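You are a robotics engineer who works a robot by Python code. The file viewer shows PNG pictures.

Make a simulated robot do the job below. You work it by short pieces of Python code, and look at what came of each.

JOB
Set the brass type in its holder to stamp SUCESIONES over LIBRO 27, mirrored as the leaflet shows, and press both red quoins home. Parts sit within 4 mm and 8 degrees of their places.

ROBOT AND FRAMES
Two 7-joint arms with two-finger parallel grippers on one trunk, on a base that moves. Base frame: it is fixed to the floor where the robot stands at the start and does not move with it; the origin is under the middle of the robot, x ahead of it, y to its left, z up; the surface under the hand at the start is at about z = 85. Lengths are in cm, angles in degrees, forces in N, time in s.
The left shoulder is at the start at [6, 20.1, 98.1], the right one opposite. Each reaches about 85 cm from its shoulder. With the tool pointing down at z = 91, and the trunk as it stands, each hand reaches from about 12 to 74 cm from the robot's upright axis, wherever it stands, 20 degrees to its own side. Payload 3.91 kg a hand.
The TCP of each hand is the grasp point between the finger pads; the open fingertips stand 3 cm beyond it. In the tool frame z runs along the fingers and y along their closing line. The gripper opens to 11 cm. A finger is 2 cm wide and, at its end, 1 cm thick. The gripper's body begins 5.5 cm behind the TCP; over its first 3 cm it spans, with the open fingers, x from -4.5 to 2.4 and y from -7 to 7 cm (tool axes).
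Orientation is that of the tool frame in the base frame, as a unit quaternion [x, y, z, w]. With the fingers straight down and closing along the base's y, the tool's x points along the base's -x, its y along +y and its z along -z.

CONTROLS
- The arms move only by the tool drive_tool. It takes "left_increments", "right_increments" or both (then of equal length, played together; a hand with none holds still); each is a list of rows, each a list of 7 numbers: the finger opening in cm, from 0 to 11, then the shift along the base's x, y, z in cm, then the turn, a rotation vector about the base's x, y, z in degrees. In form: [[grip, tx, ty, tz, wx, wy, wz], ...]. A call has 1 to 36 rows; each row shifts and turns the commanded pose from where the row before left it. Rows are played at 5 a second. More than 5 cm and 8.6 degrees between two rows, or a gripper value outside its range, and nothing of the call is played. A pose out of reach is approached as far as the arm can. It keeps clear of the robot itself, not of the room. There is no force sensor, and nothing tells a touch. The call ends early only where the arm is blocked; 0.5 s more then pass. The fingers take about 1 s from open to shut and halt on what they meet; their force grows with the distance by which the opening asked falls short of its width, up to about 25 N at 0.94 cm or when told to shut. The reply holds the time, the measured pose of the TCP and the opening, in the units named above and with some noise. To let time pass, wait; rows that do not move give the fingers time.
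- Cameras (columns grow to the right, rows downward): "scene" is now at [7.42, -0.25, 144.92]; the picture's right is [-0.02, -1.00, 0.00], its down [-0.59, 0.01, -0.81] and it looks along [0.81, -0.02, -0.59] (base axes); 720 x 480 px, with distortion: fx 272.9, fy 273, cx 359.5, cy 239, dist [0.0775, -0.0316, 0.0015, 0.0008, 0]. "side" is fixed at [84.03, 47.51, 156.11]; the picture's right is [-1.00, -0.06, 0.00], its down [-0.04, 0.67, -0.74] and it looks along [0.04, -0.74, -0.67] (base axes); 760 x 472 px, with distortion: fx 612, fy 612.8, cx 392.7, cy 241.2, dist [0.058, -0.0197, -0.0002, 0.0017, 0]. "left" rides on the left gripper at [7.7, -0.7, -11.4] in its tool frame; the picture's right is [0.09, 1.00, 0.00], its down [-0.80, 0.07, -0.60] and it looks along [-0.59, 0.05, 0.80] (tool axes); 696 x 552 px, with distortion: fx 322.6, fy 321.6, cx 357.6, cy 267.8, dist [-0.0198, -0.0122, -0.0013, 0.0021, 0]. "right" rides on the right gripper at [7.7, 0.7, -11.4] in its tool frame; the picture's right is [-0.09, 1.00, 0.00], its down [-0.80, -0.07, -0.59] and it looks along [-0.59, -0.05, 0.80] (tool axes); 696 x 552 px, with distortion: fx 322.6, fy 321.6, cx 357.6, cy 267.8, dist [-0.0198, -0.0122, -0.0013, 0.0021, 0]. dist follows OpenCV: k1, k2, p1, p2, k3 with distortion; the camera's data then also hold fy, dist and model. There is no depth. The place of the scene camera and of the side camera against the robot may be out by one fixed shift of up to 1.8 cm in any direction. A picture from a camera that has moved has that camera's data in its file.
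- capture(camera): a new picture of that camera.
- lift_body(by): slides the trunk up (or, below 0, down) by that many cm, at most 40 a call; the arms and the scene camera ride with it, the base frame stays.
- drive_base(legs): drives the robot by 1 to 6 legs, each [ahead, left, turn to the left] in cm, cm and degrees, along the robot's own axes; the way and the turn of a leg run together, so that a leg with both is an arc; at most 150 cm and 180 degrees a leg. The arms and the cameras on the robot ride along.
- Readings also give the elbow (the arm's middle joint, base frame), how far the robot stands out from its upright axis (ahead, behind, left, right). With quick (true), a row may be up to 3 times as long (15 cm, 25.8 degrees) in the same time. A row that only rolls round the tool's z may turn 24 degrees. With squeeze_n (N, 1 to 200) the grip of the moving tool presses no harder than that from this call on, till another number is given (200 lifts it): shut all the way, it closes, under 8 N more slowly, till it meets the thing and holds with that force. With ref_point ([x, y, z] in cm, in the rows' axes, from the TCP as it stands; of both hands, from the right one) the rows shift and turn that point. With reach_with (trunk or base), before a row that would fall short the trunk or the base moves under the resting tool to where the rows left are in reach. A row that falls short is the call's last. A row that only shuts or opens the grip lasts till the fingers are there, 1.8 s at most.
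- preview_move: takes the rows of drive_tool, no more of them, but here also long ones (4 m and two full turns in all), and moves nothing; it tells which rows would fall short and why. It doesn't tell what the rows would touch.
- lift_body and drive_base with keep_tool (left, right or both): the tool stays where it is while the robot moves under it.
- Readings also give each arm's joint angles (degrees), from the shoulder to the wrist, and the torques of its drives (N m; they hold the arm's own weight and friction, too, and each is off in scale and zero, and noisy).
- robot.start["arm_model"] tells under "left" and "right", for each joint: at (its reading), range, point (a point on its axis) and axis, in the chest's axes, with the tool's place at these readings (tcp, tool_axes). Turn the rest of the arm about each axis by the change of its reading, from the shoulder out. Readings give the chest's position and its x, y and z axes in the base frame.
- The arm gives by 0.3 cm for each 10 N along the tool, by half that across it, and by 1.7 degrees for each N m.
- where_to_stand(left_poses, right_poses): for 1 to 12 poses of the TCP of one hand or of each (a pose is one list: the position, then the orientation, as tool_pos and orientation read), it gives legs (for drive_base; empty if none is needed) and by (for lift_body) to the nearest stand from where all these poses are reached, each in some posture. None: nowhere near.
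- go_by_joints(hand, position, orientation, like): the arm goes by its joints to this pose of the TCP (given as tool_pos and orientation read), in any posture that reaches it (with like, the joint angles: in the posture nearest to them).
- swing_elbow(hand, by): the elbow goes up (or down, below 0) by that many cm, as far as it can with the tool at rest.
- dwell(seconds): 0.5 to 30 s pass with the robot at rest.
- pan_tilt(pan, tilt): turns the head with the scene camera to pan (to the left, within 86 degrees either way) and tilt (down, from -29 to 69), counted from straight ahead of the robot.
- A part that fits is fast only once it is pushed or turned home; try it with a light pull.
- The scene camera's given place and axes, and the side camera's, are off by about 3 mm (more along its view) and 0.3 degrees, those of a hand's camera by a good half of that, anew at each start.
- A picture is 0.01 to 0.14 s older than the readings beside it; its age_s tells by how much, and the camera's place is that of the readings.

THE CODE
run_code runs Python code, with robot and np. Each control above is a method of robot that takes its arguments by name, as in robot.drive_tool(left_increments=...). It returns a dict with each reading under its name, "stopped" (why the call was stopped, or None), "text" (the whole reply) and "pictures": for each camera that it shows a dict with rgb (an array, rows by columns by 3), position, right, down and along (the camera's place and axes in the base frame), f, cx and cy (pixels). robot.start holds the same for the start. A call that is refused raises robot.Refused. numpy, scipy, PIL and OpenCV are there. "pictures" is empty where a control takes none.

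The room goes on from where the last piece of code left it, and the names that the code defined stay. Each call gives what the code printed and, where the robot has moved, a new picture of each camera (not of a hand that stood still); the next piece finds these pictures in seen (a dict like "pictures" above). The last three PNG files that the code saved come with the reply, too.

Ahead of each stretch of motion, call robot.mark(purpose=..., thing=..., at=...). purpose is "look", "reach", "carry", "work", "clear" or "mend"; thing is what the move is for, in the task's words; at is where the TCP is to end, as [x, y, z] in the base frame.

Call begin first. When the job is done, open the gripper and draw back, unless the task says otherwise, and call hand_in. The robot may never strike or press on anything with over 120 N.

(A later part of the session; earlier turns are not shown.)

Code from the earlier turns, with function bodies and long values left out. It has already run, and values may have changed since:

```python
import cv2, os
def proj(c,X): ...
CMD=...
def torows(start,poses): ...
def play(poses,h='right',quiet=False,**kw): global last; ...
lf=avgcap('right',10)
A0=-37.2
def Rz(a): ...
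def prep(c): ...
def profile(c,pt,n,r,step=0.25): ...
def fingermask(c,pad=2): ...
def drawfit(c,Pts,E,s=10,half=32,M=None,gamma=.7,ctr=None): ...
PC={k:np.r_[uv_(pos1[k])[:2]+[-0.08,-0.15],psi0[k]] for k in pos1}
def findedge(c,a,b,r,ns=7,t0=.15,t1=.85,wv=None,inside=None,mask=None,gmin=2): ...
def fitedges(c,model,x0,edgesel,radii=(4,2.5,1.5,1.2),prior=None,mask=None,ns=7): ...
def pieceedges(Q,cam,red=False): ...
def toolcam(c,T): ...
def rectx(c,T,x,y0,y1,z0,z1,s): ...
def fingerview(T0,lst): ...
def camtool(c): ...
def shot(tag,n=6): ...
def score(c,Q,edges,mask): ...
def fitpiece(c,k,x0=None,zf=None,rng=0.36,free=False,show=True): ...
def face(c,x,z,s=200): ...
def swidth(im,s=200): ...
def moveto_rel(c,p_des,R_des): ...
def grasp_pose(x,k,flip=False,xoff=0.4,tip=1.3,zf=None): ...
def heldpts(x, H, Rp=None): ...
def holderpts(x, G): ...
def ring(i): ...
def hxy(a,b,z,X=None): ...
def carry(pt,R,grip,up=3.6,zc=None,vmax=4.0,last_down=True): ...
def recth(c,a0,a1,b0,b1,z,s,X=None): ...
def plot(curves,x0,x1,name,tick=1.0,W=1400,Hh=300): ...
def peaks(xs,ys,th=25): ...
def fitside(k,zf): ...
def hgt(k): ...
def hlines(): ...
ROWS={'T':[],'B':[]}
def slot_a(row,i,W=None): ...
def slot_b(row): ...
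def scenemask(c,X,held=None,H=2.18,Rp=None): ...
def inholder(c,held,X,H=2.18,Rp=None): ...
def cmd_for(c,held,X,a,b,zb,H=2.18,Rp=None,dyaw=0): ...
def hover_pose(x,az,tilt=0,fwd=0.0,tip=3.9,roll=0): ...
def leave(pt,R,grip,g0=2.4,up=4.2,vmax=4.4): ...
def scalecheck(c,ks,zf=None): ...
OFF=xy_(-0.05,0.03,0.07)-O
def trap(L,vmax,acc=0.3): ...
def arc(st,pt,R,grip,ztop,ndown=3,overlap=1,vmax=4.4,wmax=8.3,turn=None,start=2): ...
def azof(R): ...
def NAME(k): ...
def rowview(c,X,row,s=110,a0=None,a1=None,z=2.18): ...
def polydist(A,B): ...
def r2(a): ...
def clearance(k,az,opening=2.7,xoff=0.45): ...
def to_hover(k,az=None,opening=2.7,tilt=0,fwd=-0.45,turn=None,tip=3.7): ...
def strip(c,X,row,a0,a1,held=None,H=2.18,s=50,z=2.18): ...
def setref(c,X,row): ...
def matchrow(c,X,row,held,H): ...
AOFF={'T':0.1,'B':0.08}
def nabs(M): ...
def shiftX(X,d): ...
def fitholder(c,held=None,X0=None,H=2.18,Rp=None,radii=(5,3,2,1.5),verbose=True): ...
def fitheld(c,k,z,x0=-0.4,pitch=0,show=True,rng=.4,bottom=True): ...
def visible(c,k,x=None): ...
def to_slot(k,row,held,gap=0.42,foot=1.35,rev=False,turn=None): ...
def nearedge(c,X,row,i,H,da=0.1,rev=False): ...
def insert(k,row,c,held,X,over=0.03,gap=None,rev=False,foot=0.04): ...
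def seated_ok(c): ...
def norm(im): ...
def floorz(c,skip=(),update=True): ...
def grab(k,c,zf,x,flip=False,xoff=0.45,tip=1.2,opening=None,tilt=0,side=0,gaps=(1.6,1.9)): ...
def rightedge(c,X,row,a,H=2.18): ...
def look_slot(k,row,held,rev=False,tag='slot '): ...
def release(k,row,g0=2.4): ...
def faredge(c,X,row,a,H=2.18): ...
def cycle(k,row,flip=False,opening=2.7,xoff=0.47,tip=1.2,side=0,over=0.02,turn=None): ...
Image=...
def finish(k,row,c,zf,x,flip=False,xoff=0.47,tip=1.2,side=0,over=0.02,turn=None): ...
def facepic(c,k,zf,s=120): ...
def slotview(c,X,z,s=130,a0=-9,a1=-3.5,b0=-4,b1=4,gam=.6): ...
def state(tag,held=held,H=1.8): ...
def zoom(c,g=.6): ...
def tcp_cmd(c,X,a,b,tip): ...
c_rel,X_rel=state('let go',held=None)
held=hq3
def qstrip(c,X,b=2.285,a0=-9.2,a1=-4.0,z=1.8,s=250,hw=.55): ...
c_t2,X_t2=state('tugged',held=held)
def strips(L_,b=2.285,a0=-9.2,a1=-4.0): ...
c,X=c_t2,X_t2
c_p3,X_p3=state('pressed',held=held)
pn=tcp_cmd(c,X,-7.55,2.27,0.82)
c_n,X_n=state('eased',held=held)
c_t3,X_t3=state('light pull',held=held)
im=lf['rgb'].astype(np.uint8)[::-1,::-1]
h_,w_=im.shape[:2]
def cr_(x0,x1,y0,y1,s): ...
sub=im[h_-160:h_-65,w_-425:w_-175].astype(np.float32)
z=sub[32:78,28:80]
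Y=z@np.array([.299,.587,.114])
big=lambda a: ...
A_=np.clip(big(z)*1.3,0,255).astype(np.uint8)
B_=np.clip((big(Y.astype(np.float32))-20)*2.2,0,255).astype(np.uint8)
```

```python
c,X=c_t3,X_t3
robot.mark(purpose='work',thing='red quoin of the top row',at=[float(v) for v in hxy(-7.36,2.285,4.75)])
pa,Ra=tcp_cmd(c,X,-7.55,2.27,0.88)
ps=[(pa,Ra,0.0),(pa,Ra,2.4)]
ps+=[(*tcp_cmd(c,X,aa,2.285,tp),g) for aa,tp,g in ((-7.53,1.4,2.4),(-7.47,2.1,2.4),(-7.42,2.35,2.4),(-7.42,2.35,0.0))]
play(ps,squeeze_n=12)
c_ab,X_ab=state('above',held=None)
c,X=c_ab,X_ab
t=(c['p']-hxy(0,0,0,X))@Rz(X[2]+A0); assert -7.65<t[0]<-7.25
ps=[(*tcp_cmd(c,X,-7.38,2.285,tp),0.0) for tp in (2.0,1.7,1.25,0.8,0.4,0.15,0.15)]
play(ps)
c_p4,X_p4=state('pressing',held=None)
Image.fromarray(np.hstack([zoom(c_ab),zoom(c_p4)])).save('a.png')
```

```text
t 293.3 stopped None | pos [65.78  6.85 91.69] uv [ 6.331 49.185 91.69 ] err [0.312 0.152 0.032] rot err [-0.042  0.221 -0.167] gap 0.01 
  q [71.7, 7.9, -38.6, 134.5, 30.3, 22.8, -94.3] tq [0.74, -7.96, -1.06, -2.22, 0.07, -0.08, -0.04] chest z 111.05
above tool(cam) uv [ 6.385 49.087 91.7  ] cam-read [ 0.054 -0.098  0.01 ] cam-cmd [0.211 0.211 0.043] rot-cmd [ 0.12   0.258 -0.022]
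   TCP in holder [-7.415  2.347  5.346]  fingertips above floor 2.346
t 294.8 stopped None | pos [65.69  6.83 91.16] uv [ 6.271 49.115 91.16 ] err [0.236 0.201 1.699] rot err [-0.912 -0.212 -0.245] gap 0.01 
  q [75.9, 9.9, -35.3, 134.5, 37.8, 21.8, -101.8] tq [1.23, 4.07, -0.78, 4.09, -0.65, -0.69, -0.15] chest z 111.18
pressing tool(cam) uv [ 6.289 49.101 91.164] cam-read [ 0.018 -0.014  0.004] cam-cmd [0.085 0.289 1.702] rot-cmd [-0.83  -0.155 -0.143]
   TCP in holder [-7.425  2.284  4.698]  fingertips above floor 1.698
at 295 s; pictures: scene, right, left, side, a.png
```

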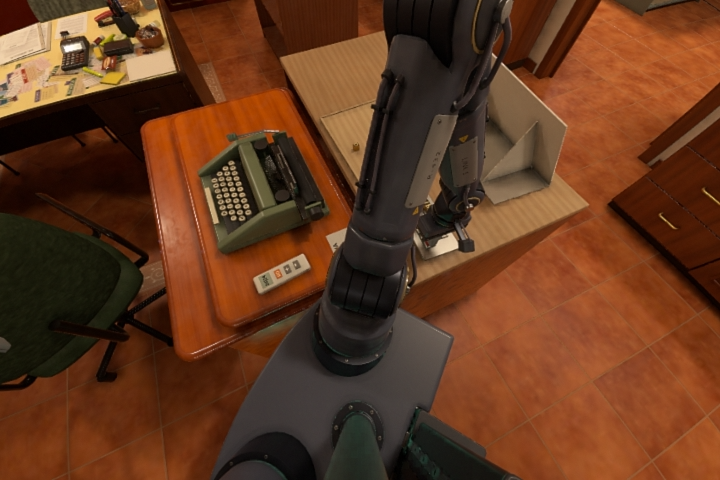

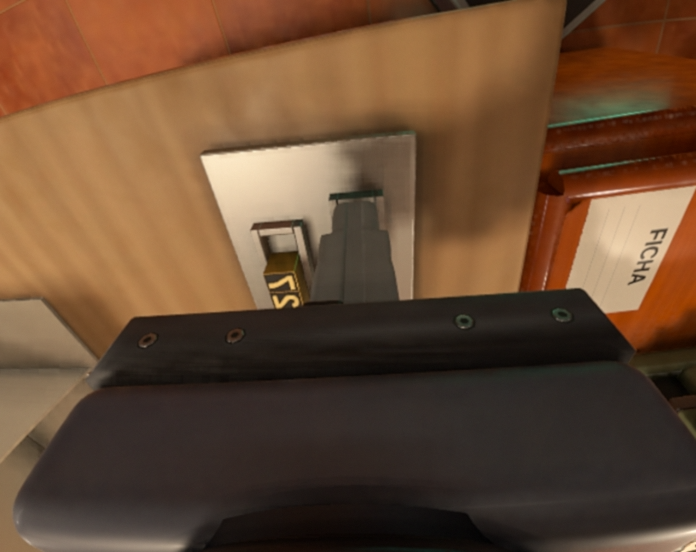

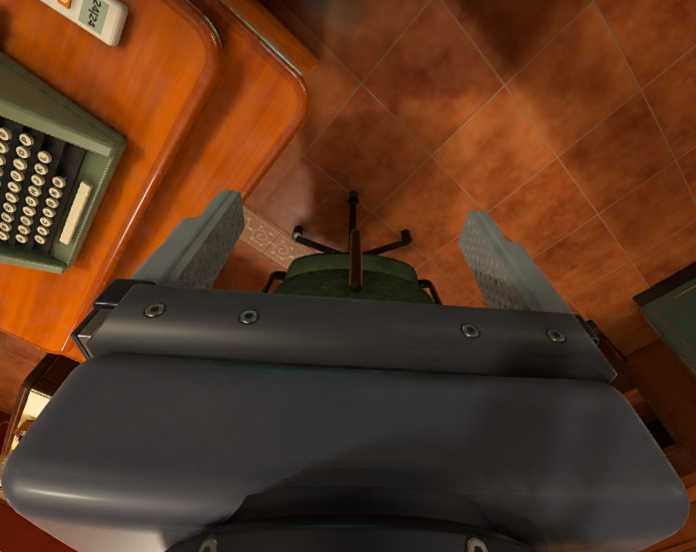

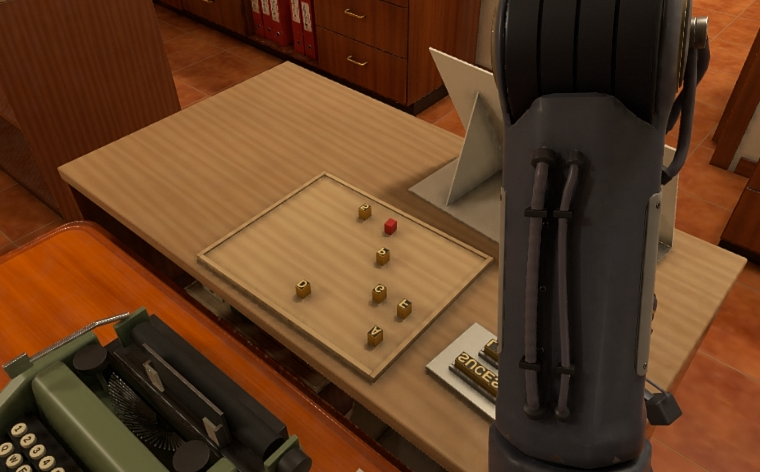

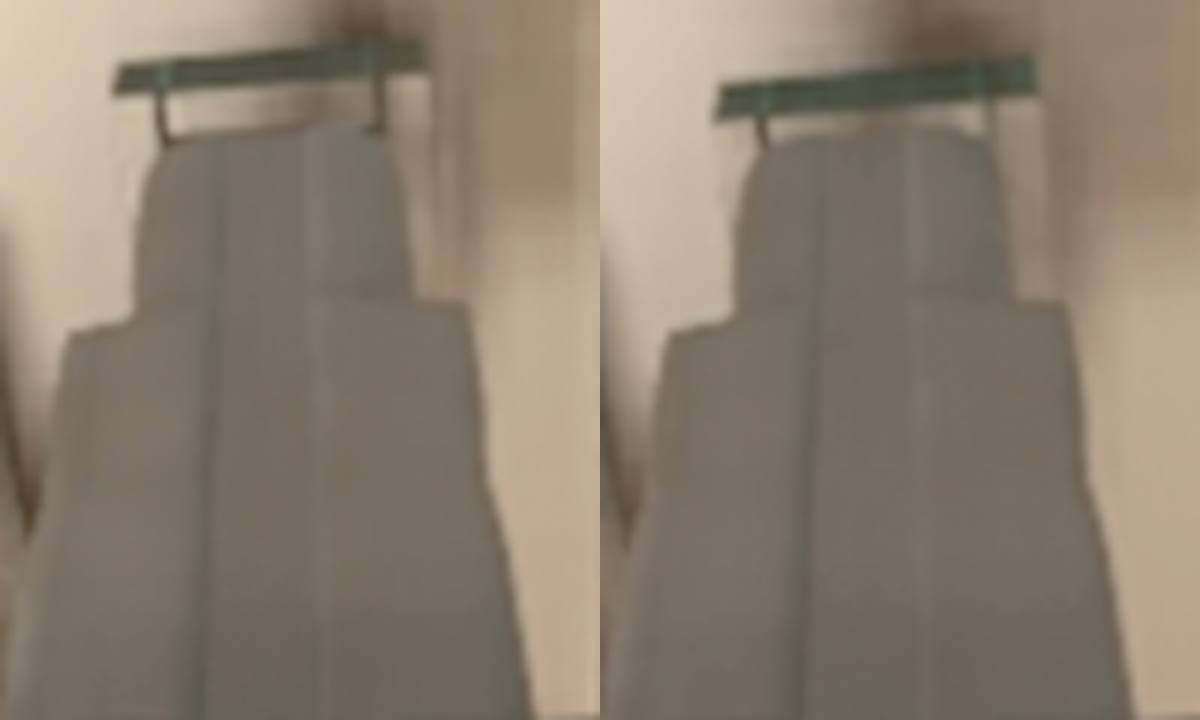

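```python
ROWS['T'].append('Q1')
k='Q2'; c,X=c_ab,X_ab
pre=[(*tcp_cmd(c,X,-7.40,2.285,tp),0.0) for tp in (0.9,1.8)]
ph,Rh_=hover_pose(PC[k],PC[k][2],0,-0.5,3.5)
robot.mark(purpose='reach',thing=NAME(k),at=[float(v) for v in ph-[0,0,2.37]])
ps=pre+arc(list(pre[-1]),ph-OFF,Rh_,2.8,max(pre[-1][0][2]+3.0,ph[2]+.6),ndown=3,overlap=3)
r=robot.preview_move(right_increments=torows(CMD['right'],ps)); print(r['text'][:300]); assert 'every row is in reach' in r['text']
play(ps); c=shot('hover '+k); zf=floorz(c,skip=(k,)); x,rms,im=fitpiece(c,k,zf=zf,rng=.48); print(' ',k,x,'rms',round(rms,2),'moved',x-PC[k]); PC[k]=x
xf,rf,imf=fitpiece(c,k,zf=zf,free=True); print('free',xf,rf); Image.fromarray(np.hstack([im,imf])).save('a.png')
print(clearance(k,x[2],3.0,0.5))
```

```text
every row is in reach
t 299.3 stopped None | pos [ 88.35 -30.26  92.67] uv [46.745 33.272 92.67 ] err [0.355 0.118 0.13 ] rot err [ 0.063  0.22  -0.022] gap 2.74 
  q [67.7, 56.8, -31.0, 27.9, 22.9, 78.7, -49.4] tq [-2.52, -21.44, -1.72, -5.84, -0.1, -0.04, -0.03] chest z 111.0
hover Q2 tool(cam) uv [46.785 33.28  92.815] cam-read [0.04  0.008 0.145] cam-cmd [0.251 0.316 0.275] rot-cmd [ 0.025  0.218 -0.089]
  floor z 86.18 +-0.04 prior 86.17 -> 86.18 ['P', '5?', 'D'] res [0.06 0.04 0.03]
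  Q2 [46.988 32.932  5.688] rms 0.35 moved [ 0.006 -0.107  0.514]
free [46.98  32.937  6.388  1.41   1.811  1.728] 0.12333403410518345
[]
at 299 s; pictures: scene, right, left, side, a.png
```

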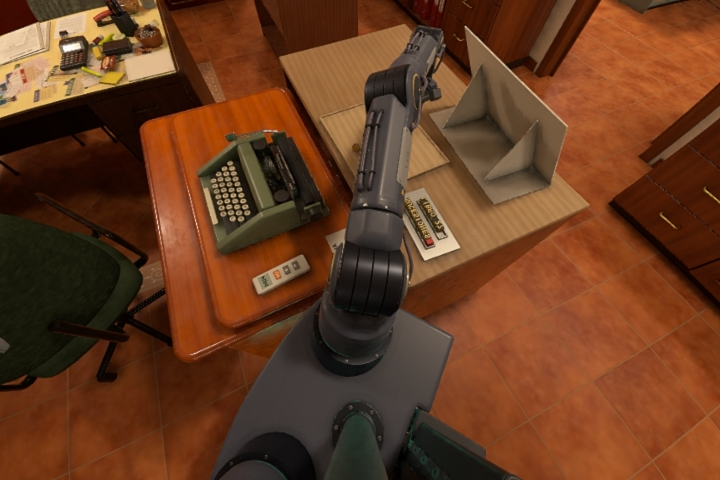

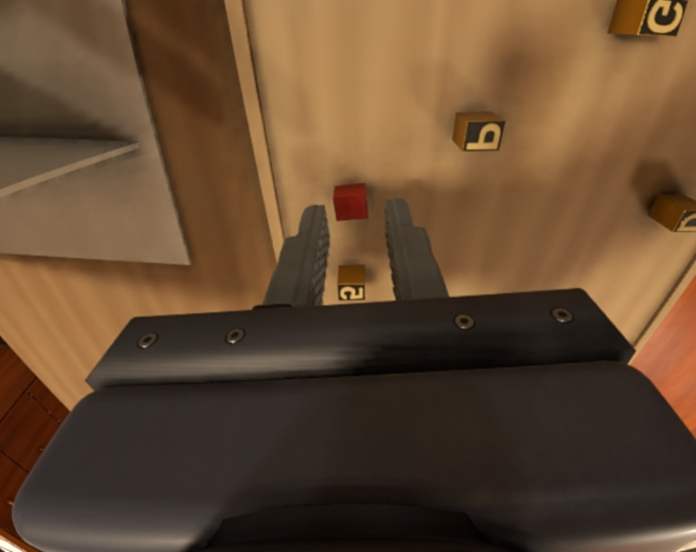

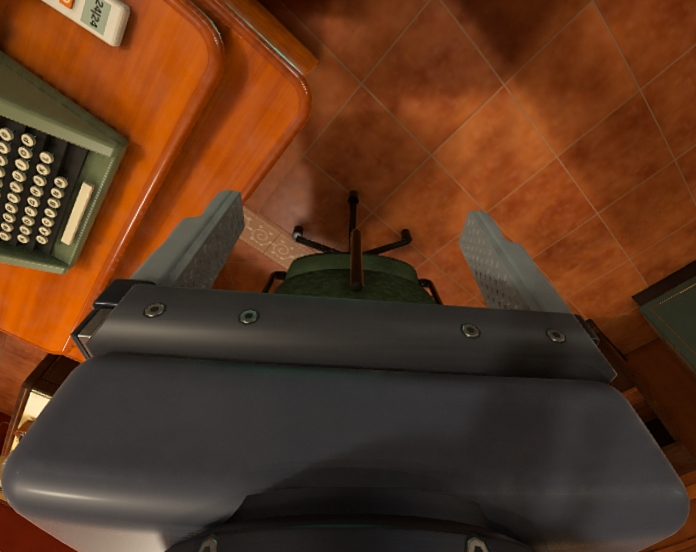

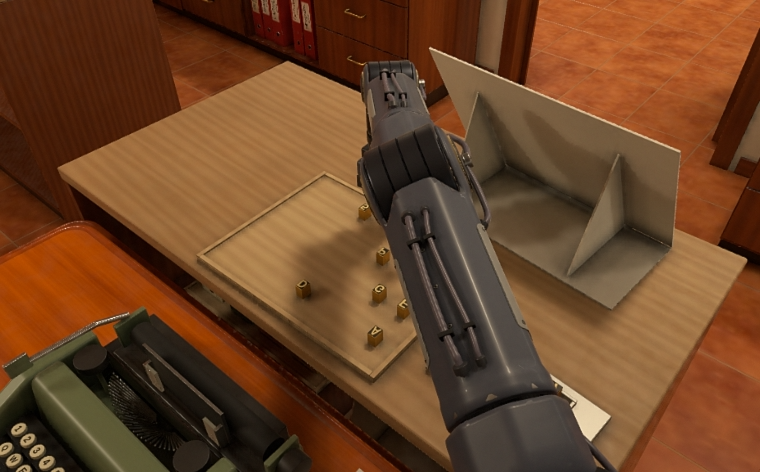

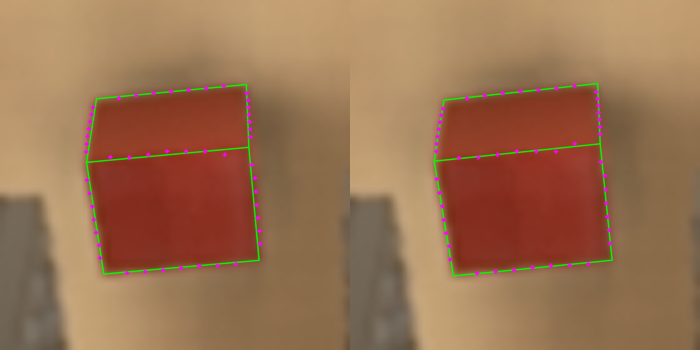

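```python
x=np.r_[x[:2],xf[2]]; PC[k]=x
held,im=grab(k,c,zf,x,xoff=0.55,tip=1.17); Image.fromarray(im).save('d.png')
assert held[0]<-0.27
c,held,X=to_slot(k,'B',held,gap=0.36,foot=1.35)
```

```text
grasp shift [-0.344 -0.409 -2.467] turn 1.3
t 301.8 stopped None | pos [ 87.8  -30.31  90.23] uv [46.337 32.9   90.23 ] err [0.326 0.186 0.157] rot err [ 0.272  0.268 -0.128] gap 1.72 
  q [68.9, 59.1, -30.1, 27.4, 23.1, 76.9, -51.3] tq [-1.74, -20.75, -1.23, -6.14, 0.04, 0.07, -0.01] chest z 111.0
grasp Q2 tool(cam) uv [46.413 32.689 90.274] cam-read [ 0.076 -0.211  0.044] cam-cmd [0.223 0.135 0.201] rot-cmd [ 0.294  0.162 -0.146]
  floor z from the readings 86.12
  TCP above face 2.36 2.37
  held Q2 [-0.541  0.     2.362  0.   ] edge res [0.14, -0.22, -0.11]
t 306.0 stopped None | pos [63.74  2.56 91.85] uv [ 7.3   44.535 91.85 ] err [0.267 0.036 0.138] rot err [ 0.188  0.174 -0.234] gap 1.72 
  q [75.8, 12.5, -37.2, 125.3, 30.7, 29.2, -94.4] tq [0.04, -9.56, -1.51, -3.17, 0.02, -0.07, 0.03] chest z 111.02
slot Q2 tool(cam) uv [ 7.387 44.538 91.825] cam-read [ 0.088  0.003 -0.025] cam-cmd [0.279 0.193 0.113] rot-cmd [ 0.336  0.026 -0.155]
  held Q2 [-0.54   0.     2.362  0.   ] edge res [-0.02, -0.25, -0.05]
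holder [13.602 46.156 -4.05  86.317] p-:-0.01(15) p+:-0.00(29) pL:0.06(24) Tout:0.20(5) BstopL:-0.21(3)
  row match 0.001 (0.94), end features 27
  sort vs place: da -0.152 db 0.240 foot 1.343 rot [ 0.235  0.241 -0.146]
at 306 s; pictures: scene, right, side, d.png, a.png
```

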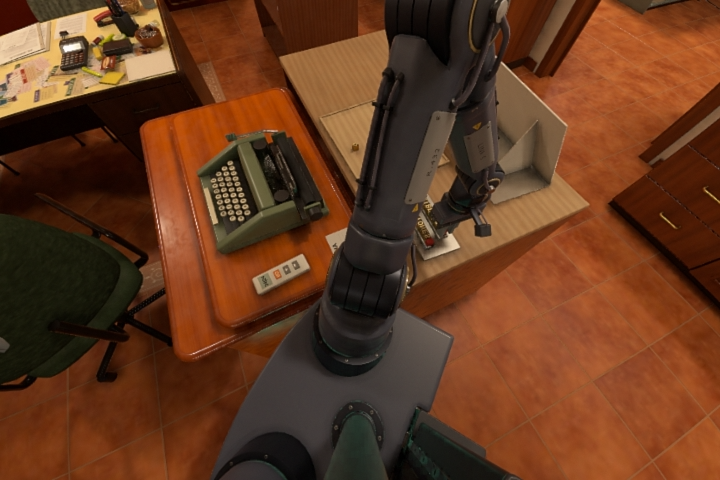

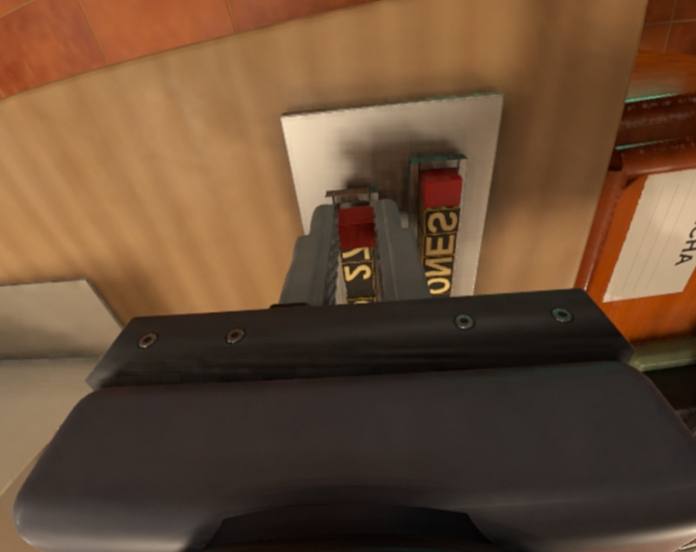

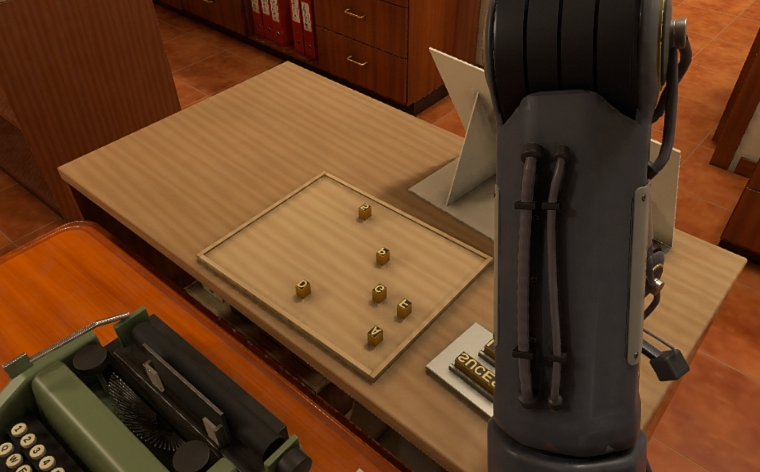

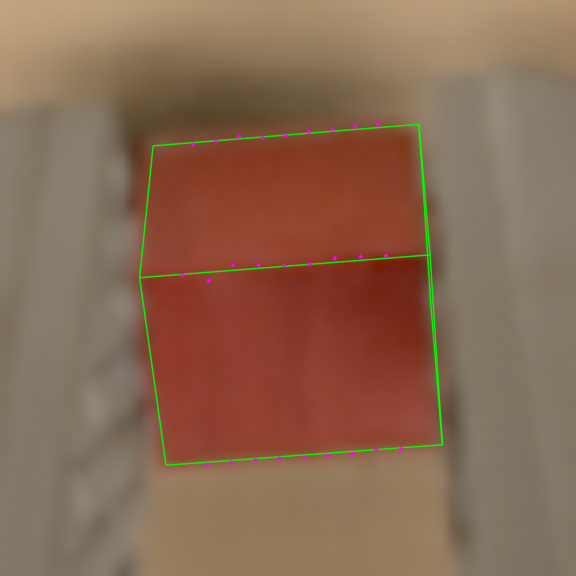

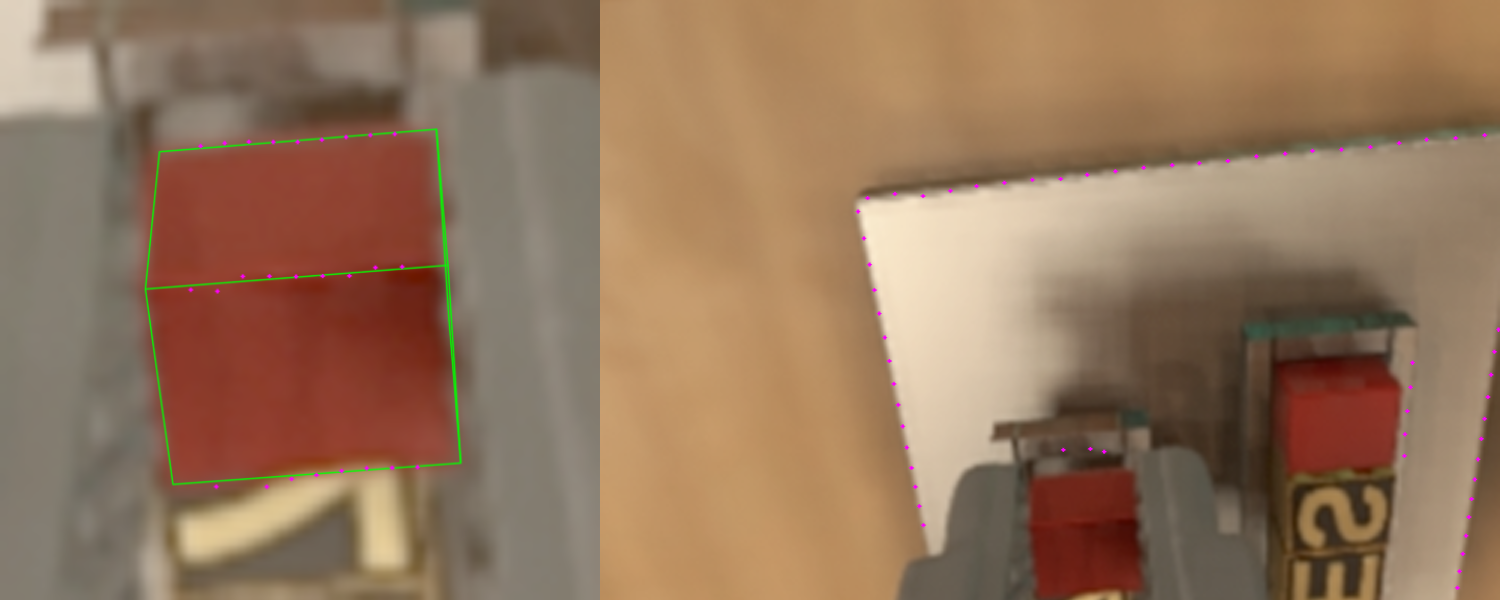

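```python
def boxview(c,X,items,ctr,half=40,s=12):
    x0,y0=int(ctr[0]-half),int(ctr[1]-half)
    im=cv2.resize((255*(c['rgb'][y0:y0+2*half,x0:x0+2*half]/255.)**.6).astype(np.uint8),None,fx=s,fy=s,interpolation=cv2.INTER_CUBIC)
    for (a,b,H,w) in items:
        Q=np.array([hxy(a+sx*w/2,b+sy*.895,z,X) for z in (H,0.83) for sx,sy in ((-1,-1),(1,-1),(1,1),(-1,1))])
        q=((proj(c,Q)-[x0,y0]+.5)*s).round().astype(int)
        for i,j in ((0,1),(1,2),(2,3),(3,0),(0,4),(4,5),(1,5),(3,7)): cv2.line(im,tuple(q[i].tolist()),tuple(q[j].tolist()),(0,255,0),1)
    return im
Image.fromarray(boxview(c,X,[(-6.87,2.285,1.8,1.39),(-5.455,2.285,2.18,1.39)],(440,200))).save('c.png')
row='B'; H=hgt(k); i=len(ROWS[row]); a=slot_a(row,i)+AOFF[row]; b=slot_b(row)
play([(*cmd_for(c,held,X,a-0.06,b,zb,H),0.0) for zb in (1.12,0.93)],squeeze_n=25)
c,held,X=look_slot(k,row,held,tag='mouth ')
```

```text
t 307.0 stopped None | pos [63.74  2.35 91.4 ] uv [ 7.427 44.368 91.4  ] err [0.358 0.054 0.104] rot err [ 0.188 -0.041  0.13 ] gap 1.68 
  q [77.2, 13.4, -36.0, 125.1, 32.9, 28.7, -97.1] tq [0.53, -9.97, -1.73, -2.9, -0.04, 0.01, -0.03] chest z 111.02
mouth Q2 tool(cam) uv [ 7.385 44.314 91.402] cam-read [-0.042 -0.054  0.002] cam-cmd [0.211 0.206 0.106] rot-cmd [0.186 0.06  0.246]
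  held Q2 [-0.541  0.     2.362  0.   ] edge res [-0.02, -0.29, -0.11]
holder [13.503 46.183 -4.019 86.283] p-:-0.01(15) p+:0.02(28) pL:0.00(24) Tout:-0.17(3) BstopL:-0.41(3)
  row match 0.024 (0.96), end features 27
  sort vs place: da -0.048 db -0.010 foot 0.958 rot [-0.134 -0.073  0.37 ]
at 307 s; pictures: scene, right, side, c.png, a.png
```

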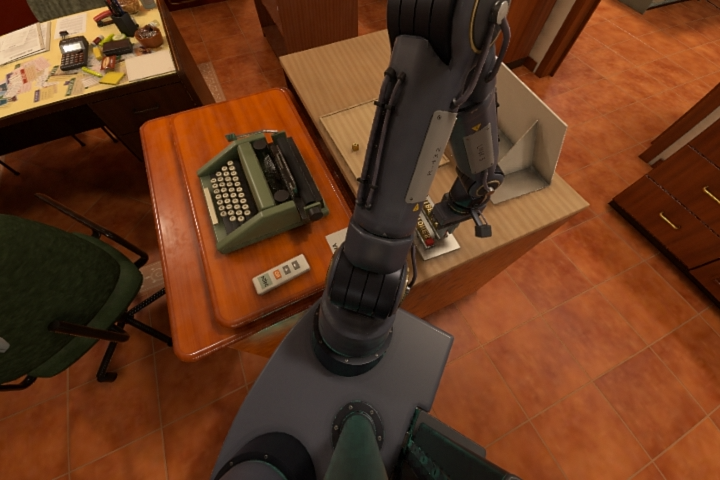

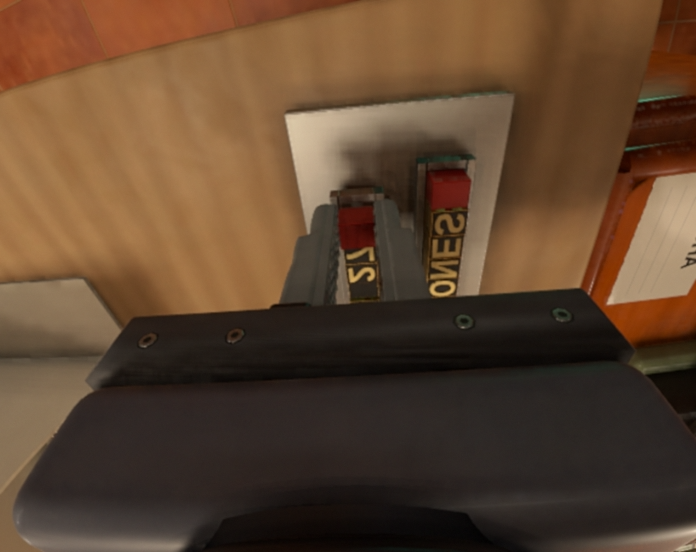

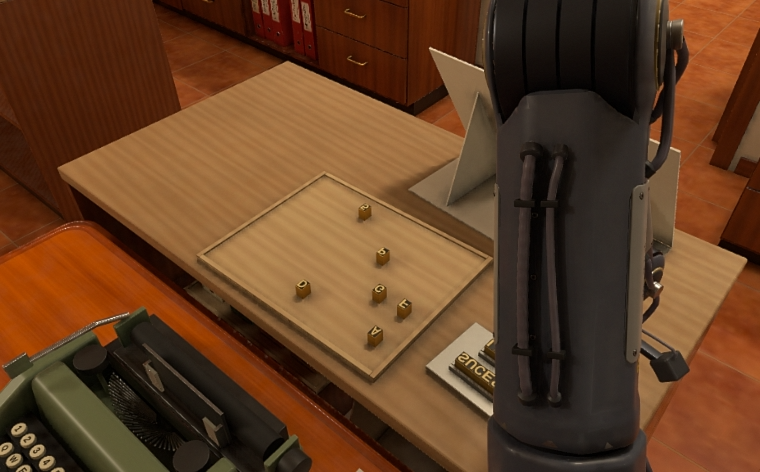

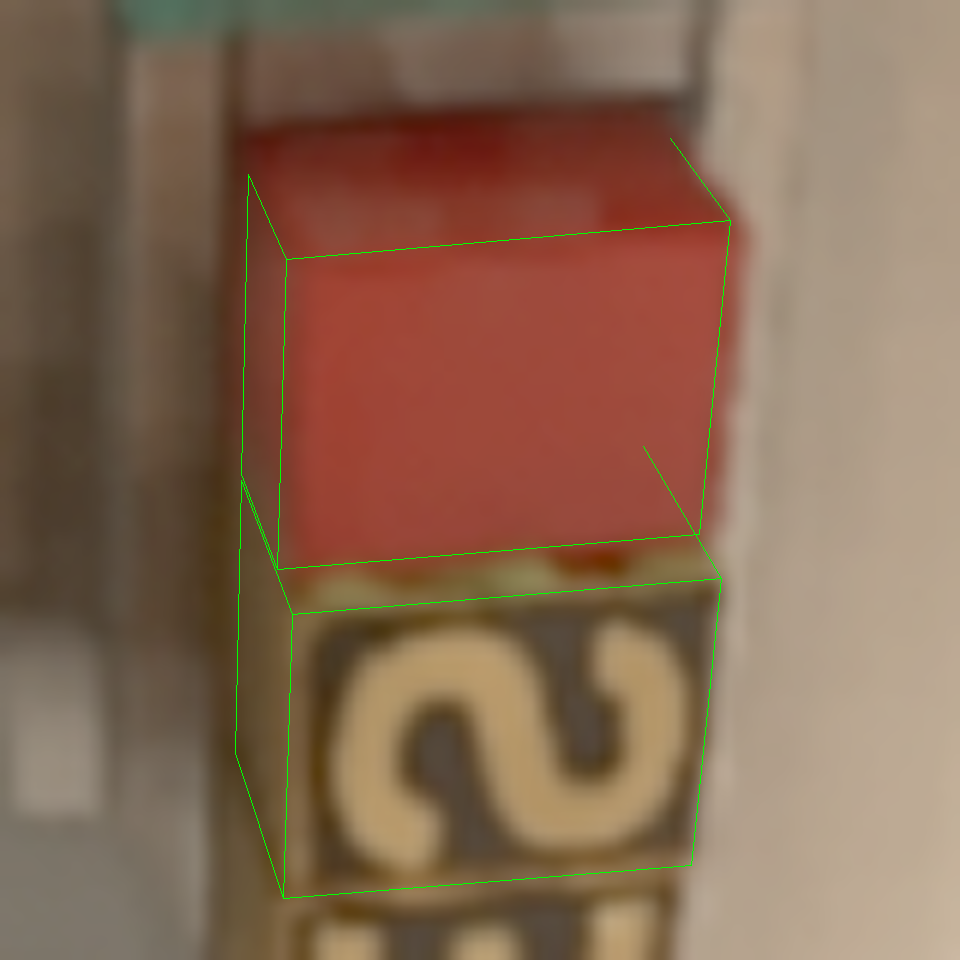

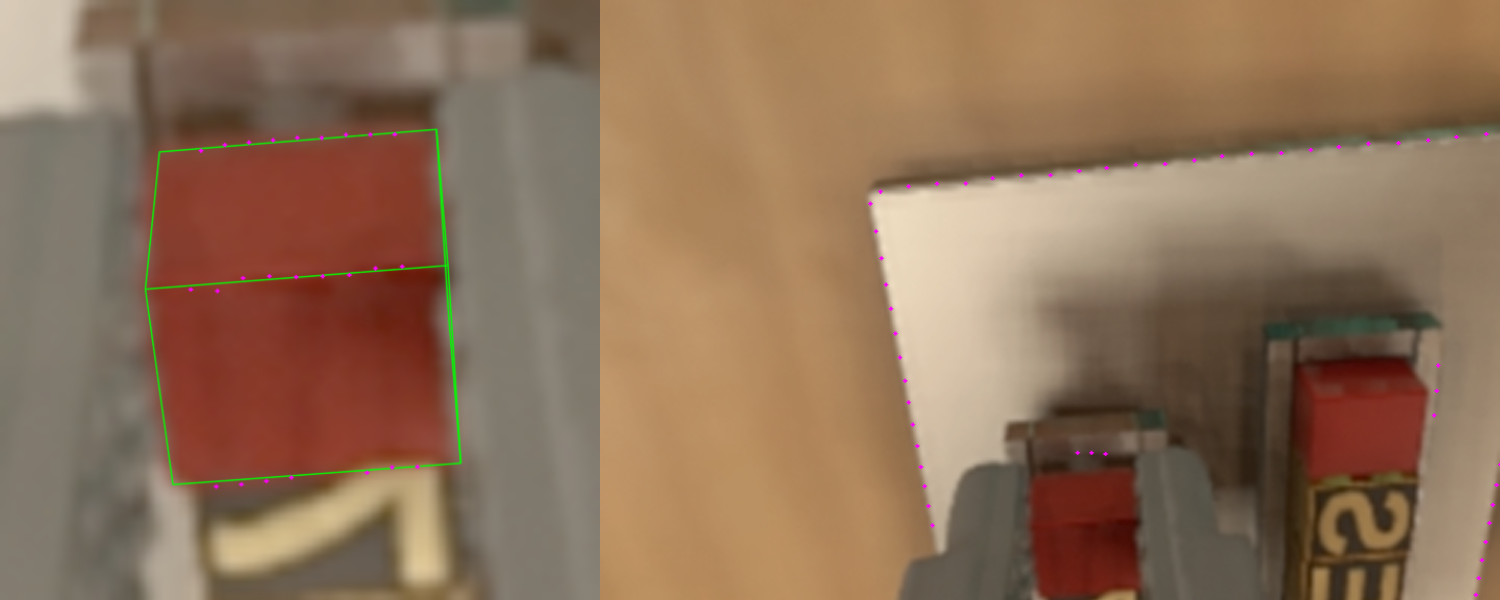

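```python
robot.mark(purpose='work',thing='red quoin of the bottom row',at=[float(v) for v in hxy(a-.06+held[0],b,4.1)])
play([(*cmd_for(c,held,X,a-0.06,b,zb,H),0.0) for zb in (0.8,0.55,0.28,0.08,0.0)])
cB0,XB0=state('seated',held=held)
hb,imb=fitheld(cB0,k,held[2],held[0],0,rng=.06,bottom=False); print(inholder(cB0,hb,XB0,1.8), 'slot',a)
Image.fromarray(strips([('seated',cB0,XB0)],b=-2.285,a0=-7.8,a1=-2.6)).save('b.png')
Image.fromarray(zoom(cB0)).save('a.png')
```

```text
t 308.1 stopped None | pos [63.81  2.39 90.39] uv [ 7.458 44.442 90.39 ] err [0.43  0.082 0.051] rot err [-0.002 -0.116  0.139] gap 1.68 
  q [78.8, 15.1, -34.4, 125.2, 35.9, 27.5, -99.3] tq [1.02, -10.29, -2.01, -2.99, -0.1, 0.02, -0.01] chest z 111.02
seated tool(cam) uv [ 7.458 44.325 90.452] cam-read [ 0.    -0.116  0.062] cam-cmd [0.293 0.208 0.114] rot-cmd [-0.021 -0.071  0.141]
   TCP in holder [-6.018 -2.259  4.21 ]  fingertips above floor 1.210
  held Q2 [-0.562  0.     2.362  0.   ] edge res [0.22, -0.23, None]
(array([-5.446, -2.263,  1.85 ]), array([-0.071, -0.233, -0.101])) slot -5.404685429836868
at 308 s; pictures: scene, right, side, b.png, a.png
```

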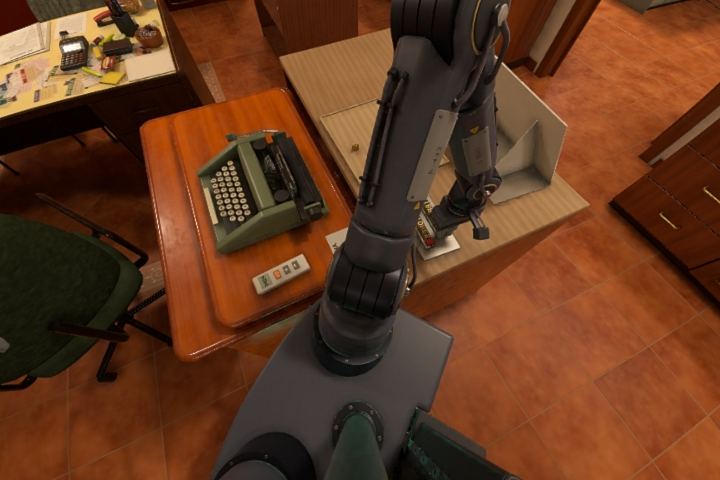

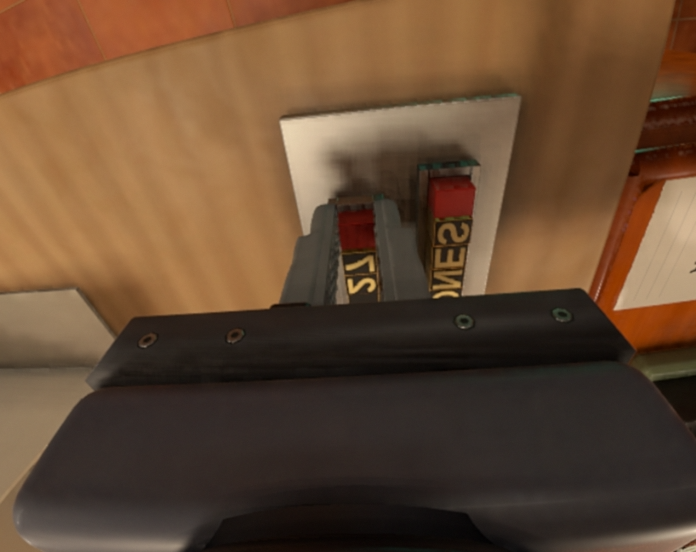

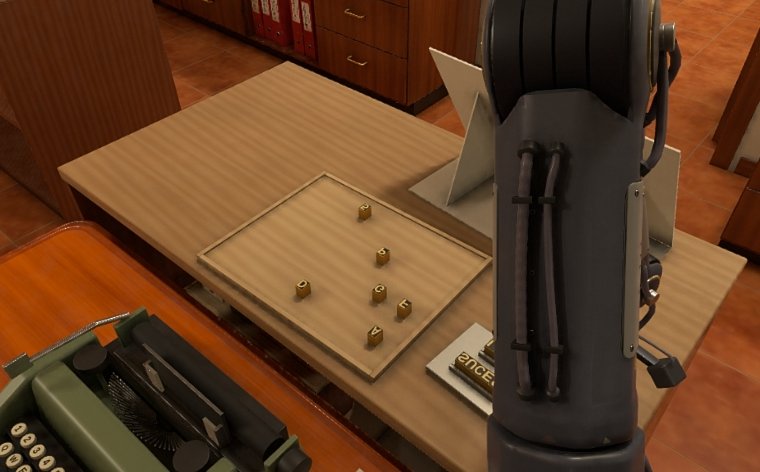

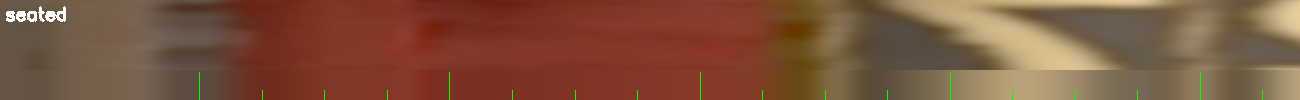

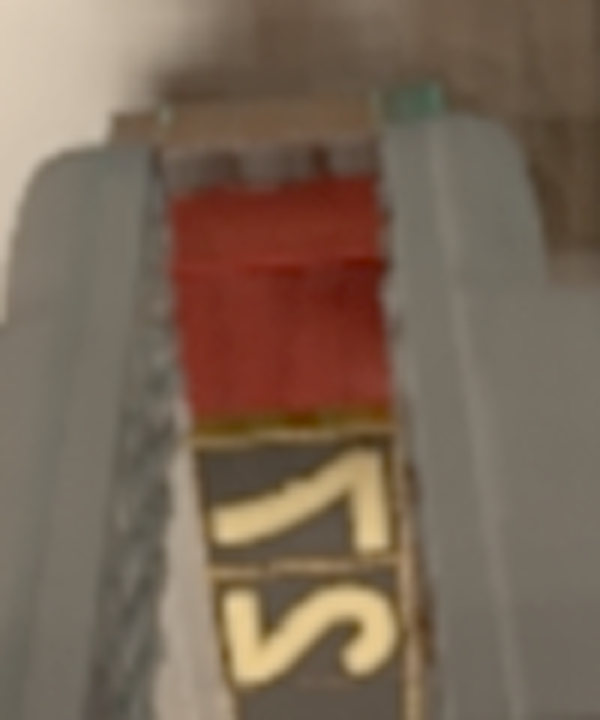

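```python
c,X=cB0,XB0; ta=-6.03; tb=-2.28
play([(*tcp_cmd(c,X,ta,tb,tp),0.0) for tp in (0.85,0.4,0.1)])
cB1,XB1=state('pressed',held=held)
tz=((cB1['p']-hxy(0,0,0,XB1))@Rz(XB1[2]+A0))[2]-3
pn=tcp_cmd(c,X,ta,tb,tz+0.03)
play([(*tcp_cmd(c,X,ta,tb,0.55),0.0),(*pn,0.0)],quiet=True)
play([(*pn,0.0)]*3,squeeze_n=2)
cB2,XB2=state('eased',held=held)
play([(*tcp_cmd(c,X,ta,tb,tz+d),0.0) for d in (0.18,0.3)])
cB3,XB3=state('light pull',held=held)
Image.fromarray(strips([('seated',cB0,XB0),('pressed',cB1,XB1),('eased',cB2,XB2),('pull',cB3,XB3)],b=-2.285,a0=-7.8,a1=-2.6)).save('b.png')
Image.fromarray(np.hstack([zoom(cB1),zoom(cB2),zoom(cB3)])).save('a.png')
```

```text
t 309.1 stopped None | pos [63.72  2.48 90.26] uv [ 7.332 44.459 90.26 ] err [0.362 0.18  1.031] rot err [-0.101 -0.286 -0.11 ] gap 1.71 
  q [79.3, 16.0, -33.8, 124.8, 36.8, 27.3, -100.0] tq [1.17, -3.83, -0.78, -0.08, -0.16, -0.54, -0.04] chest z 111.03
pressed tool(cam) uv [ 7.571 44.418 90.172] cam-read [ 0.239 -0.041 -0.088] cam-cmd [0.419 0.322 0.943] rot-cmd [-0.166 -0.367 -0.136]
   TCP in holder [-6.01  -2.286  3.934]  fingertips above floor 0.934
t 310.7 stopped None | pos [63.75  2.47 90.26] uv [ 7.362 44.469 90.26 ] err [0.392 0.17  0.167] rot err [-0.006  0.291 -0.003] gap 1.78 
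  q [78.6, 15.7, -34.2, 125.1, 35.9, 27.0, -98.9] tq [0.89, -10.58, -2.72, -2.89, -0.17, -0.47, 0.02] chest z 110.95
eased tool(cam) uv [ 7.499 44.379 90.25 ] cam-read [ 0.137 -0.091 -0.01 ] cam-cmd [0.347 0.282 0.157] rot-cmd [ 0.032  0.202 -0.112]
   TCP in holder [-5.978 -2.261  3.951]  fingertips above floor 0.951
t 311.4 stopped None | pos [63.79  2.31 90.48] uv [ 7.491 44.366 90.48 ] err [0.432 0.01  0.117] rot err [ 0.034  0.398 -0.11 ] gap 1.78 
  q [78.0, 15.3, -34.7, 125.2, 35.2, 27.0, -98.1] tq [0.42, -11.9, -2.4, -3.12, -0.11, -0.05, 0.04] chest z 110.95
light pull tool(cam) uv [ 7.513 44.488 90.326] cam-read [ 0.022  0.122 -0.154] cam-cmd [ 0.361  0.392 -0.037] rot-cmd [ 0.005  0.386 -0.066]
   TCP in holder [-5.975 -2.248  4.091]  fingertips above floor 1.091
at 311 s; pictures: scene, side, b.png, a.png
```

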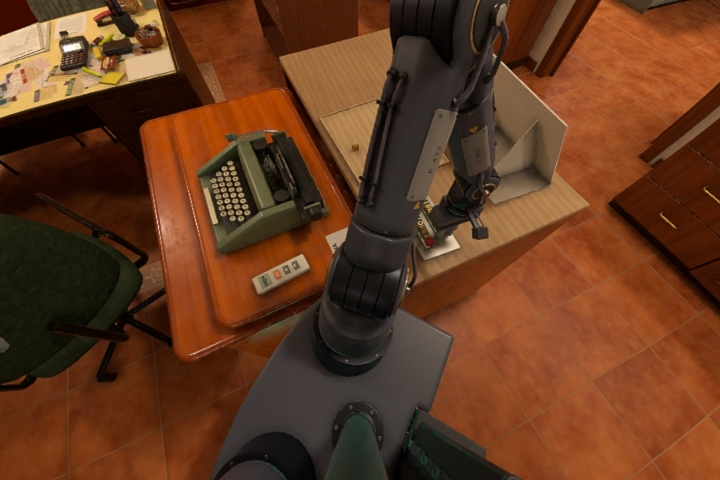

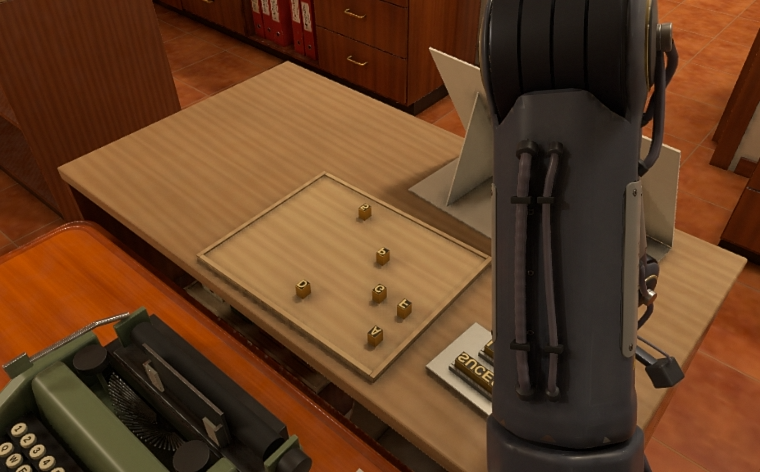

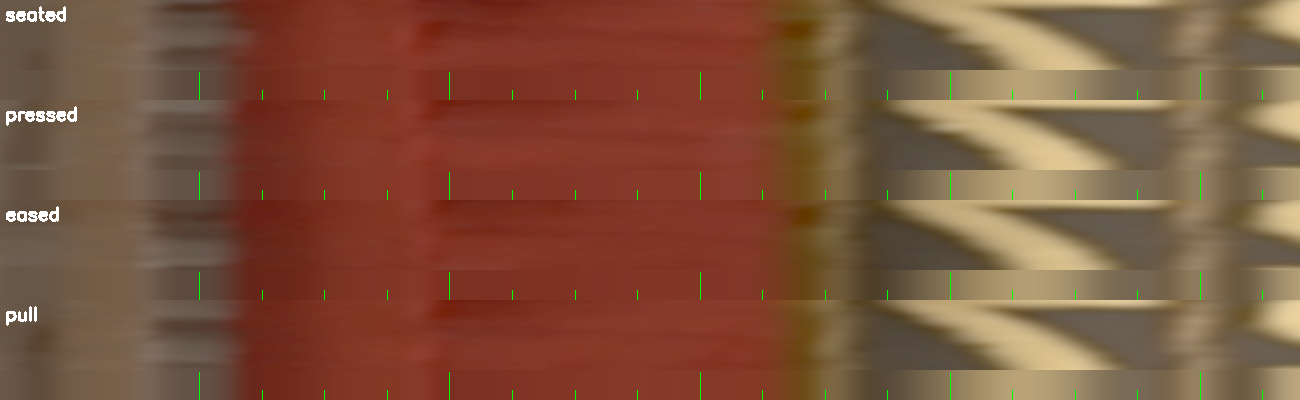

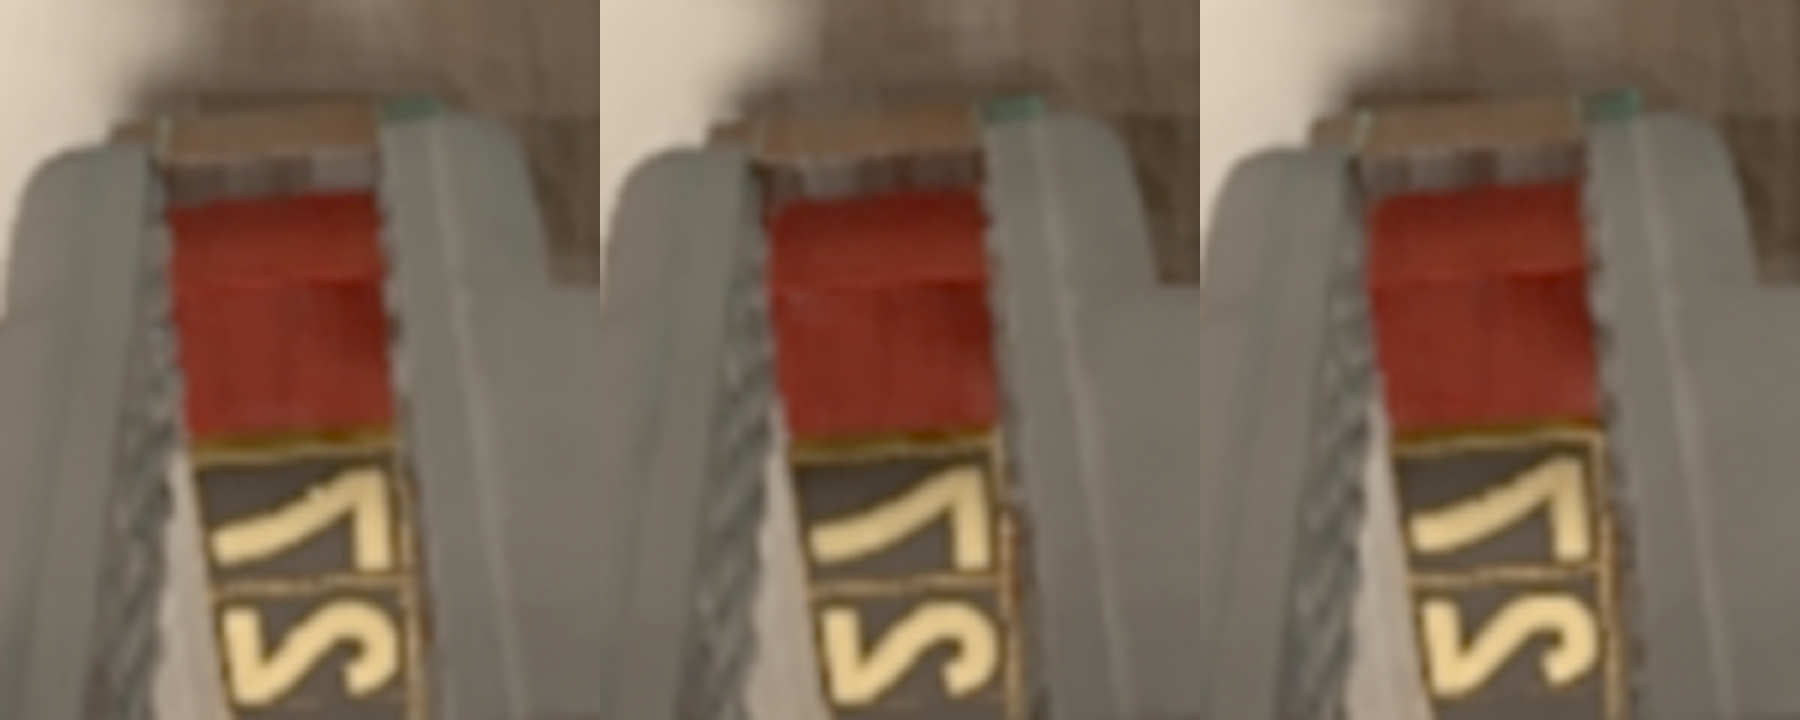

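```python
play([(*tcp_cmd(c,X,ta-.03,tb-.02,tz+d),0.0) for d in (0.42,0.55)])
cB4,XB4=state('light pull 2',held=held)
Image.fromarray(strips([('seated',cB0,XB0),('eased',cB2,XB2),('pull',cB3,XB3),('pull2',cB4,XB4)],b=-2.285,a0=-7.8,a1=-2.6)).save('b.png')
Image.fromarray(np.hstack([zoom(cB2),zoom(cB3),zoom(cB4)])).save('a.png')
```

```text
t 312.2 stopped None | pos [63.7   2.41 90.74] uv [ 7.358 44.391 90.74 ] err [0.378 0.105 0.127] rot err [ 0.101  0.25  -0.003] gap 1.77 
  q [77.7, 14.8, -35.2, 125.1, 34.2, 27.6, -97.5] tq [1.19, -10.62, -1.95, -2.57, -0.08, 0.08, -0.05] chest z 110.96
light pull 2 tool(cam) uv [ 7.367 44.428 90.818] cam-read [0.009 0.037 0.078] cam-cmd [0.246 0.349 0.205] rot-cmd [ 0.048  0.208 -0.046]
   TCP in holder [-6.069 -2.268  4.43 ]  fingertips above floor 1.430
at 312 s; pictures: scene, right, side, b.png, a.png
```

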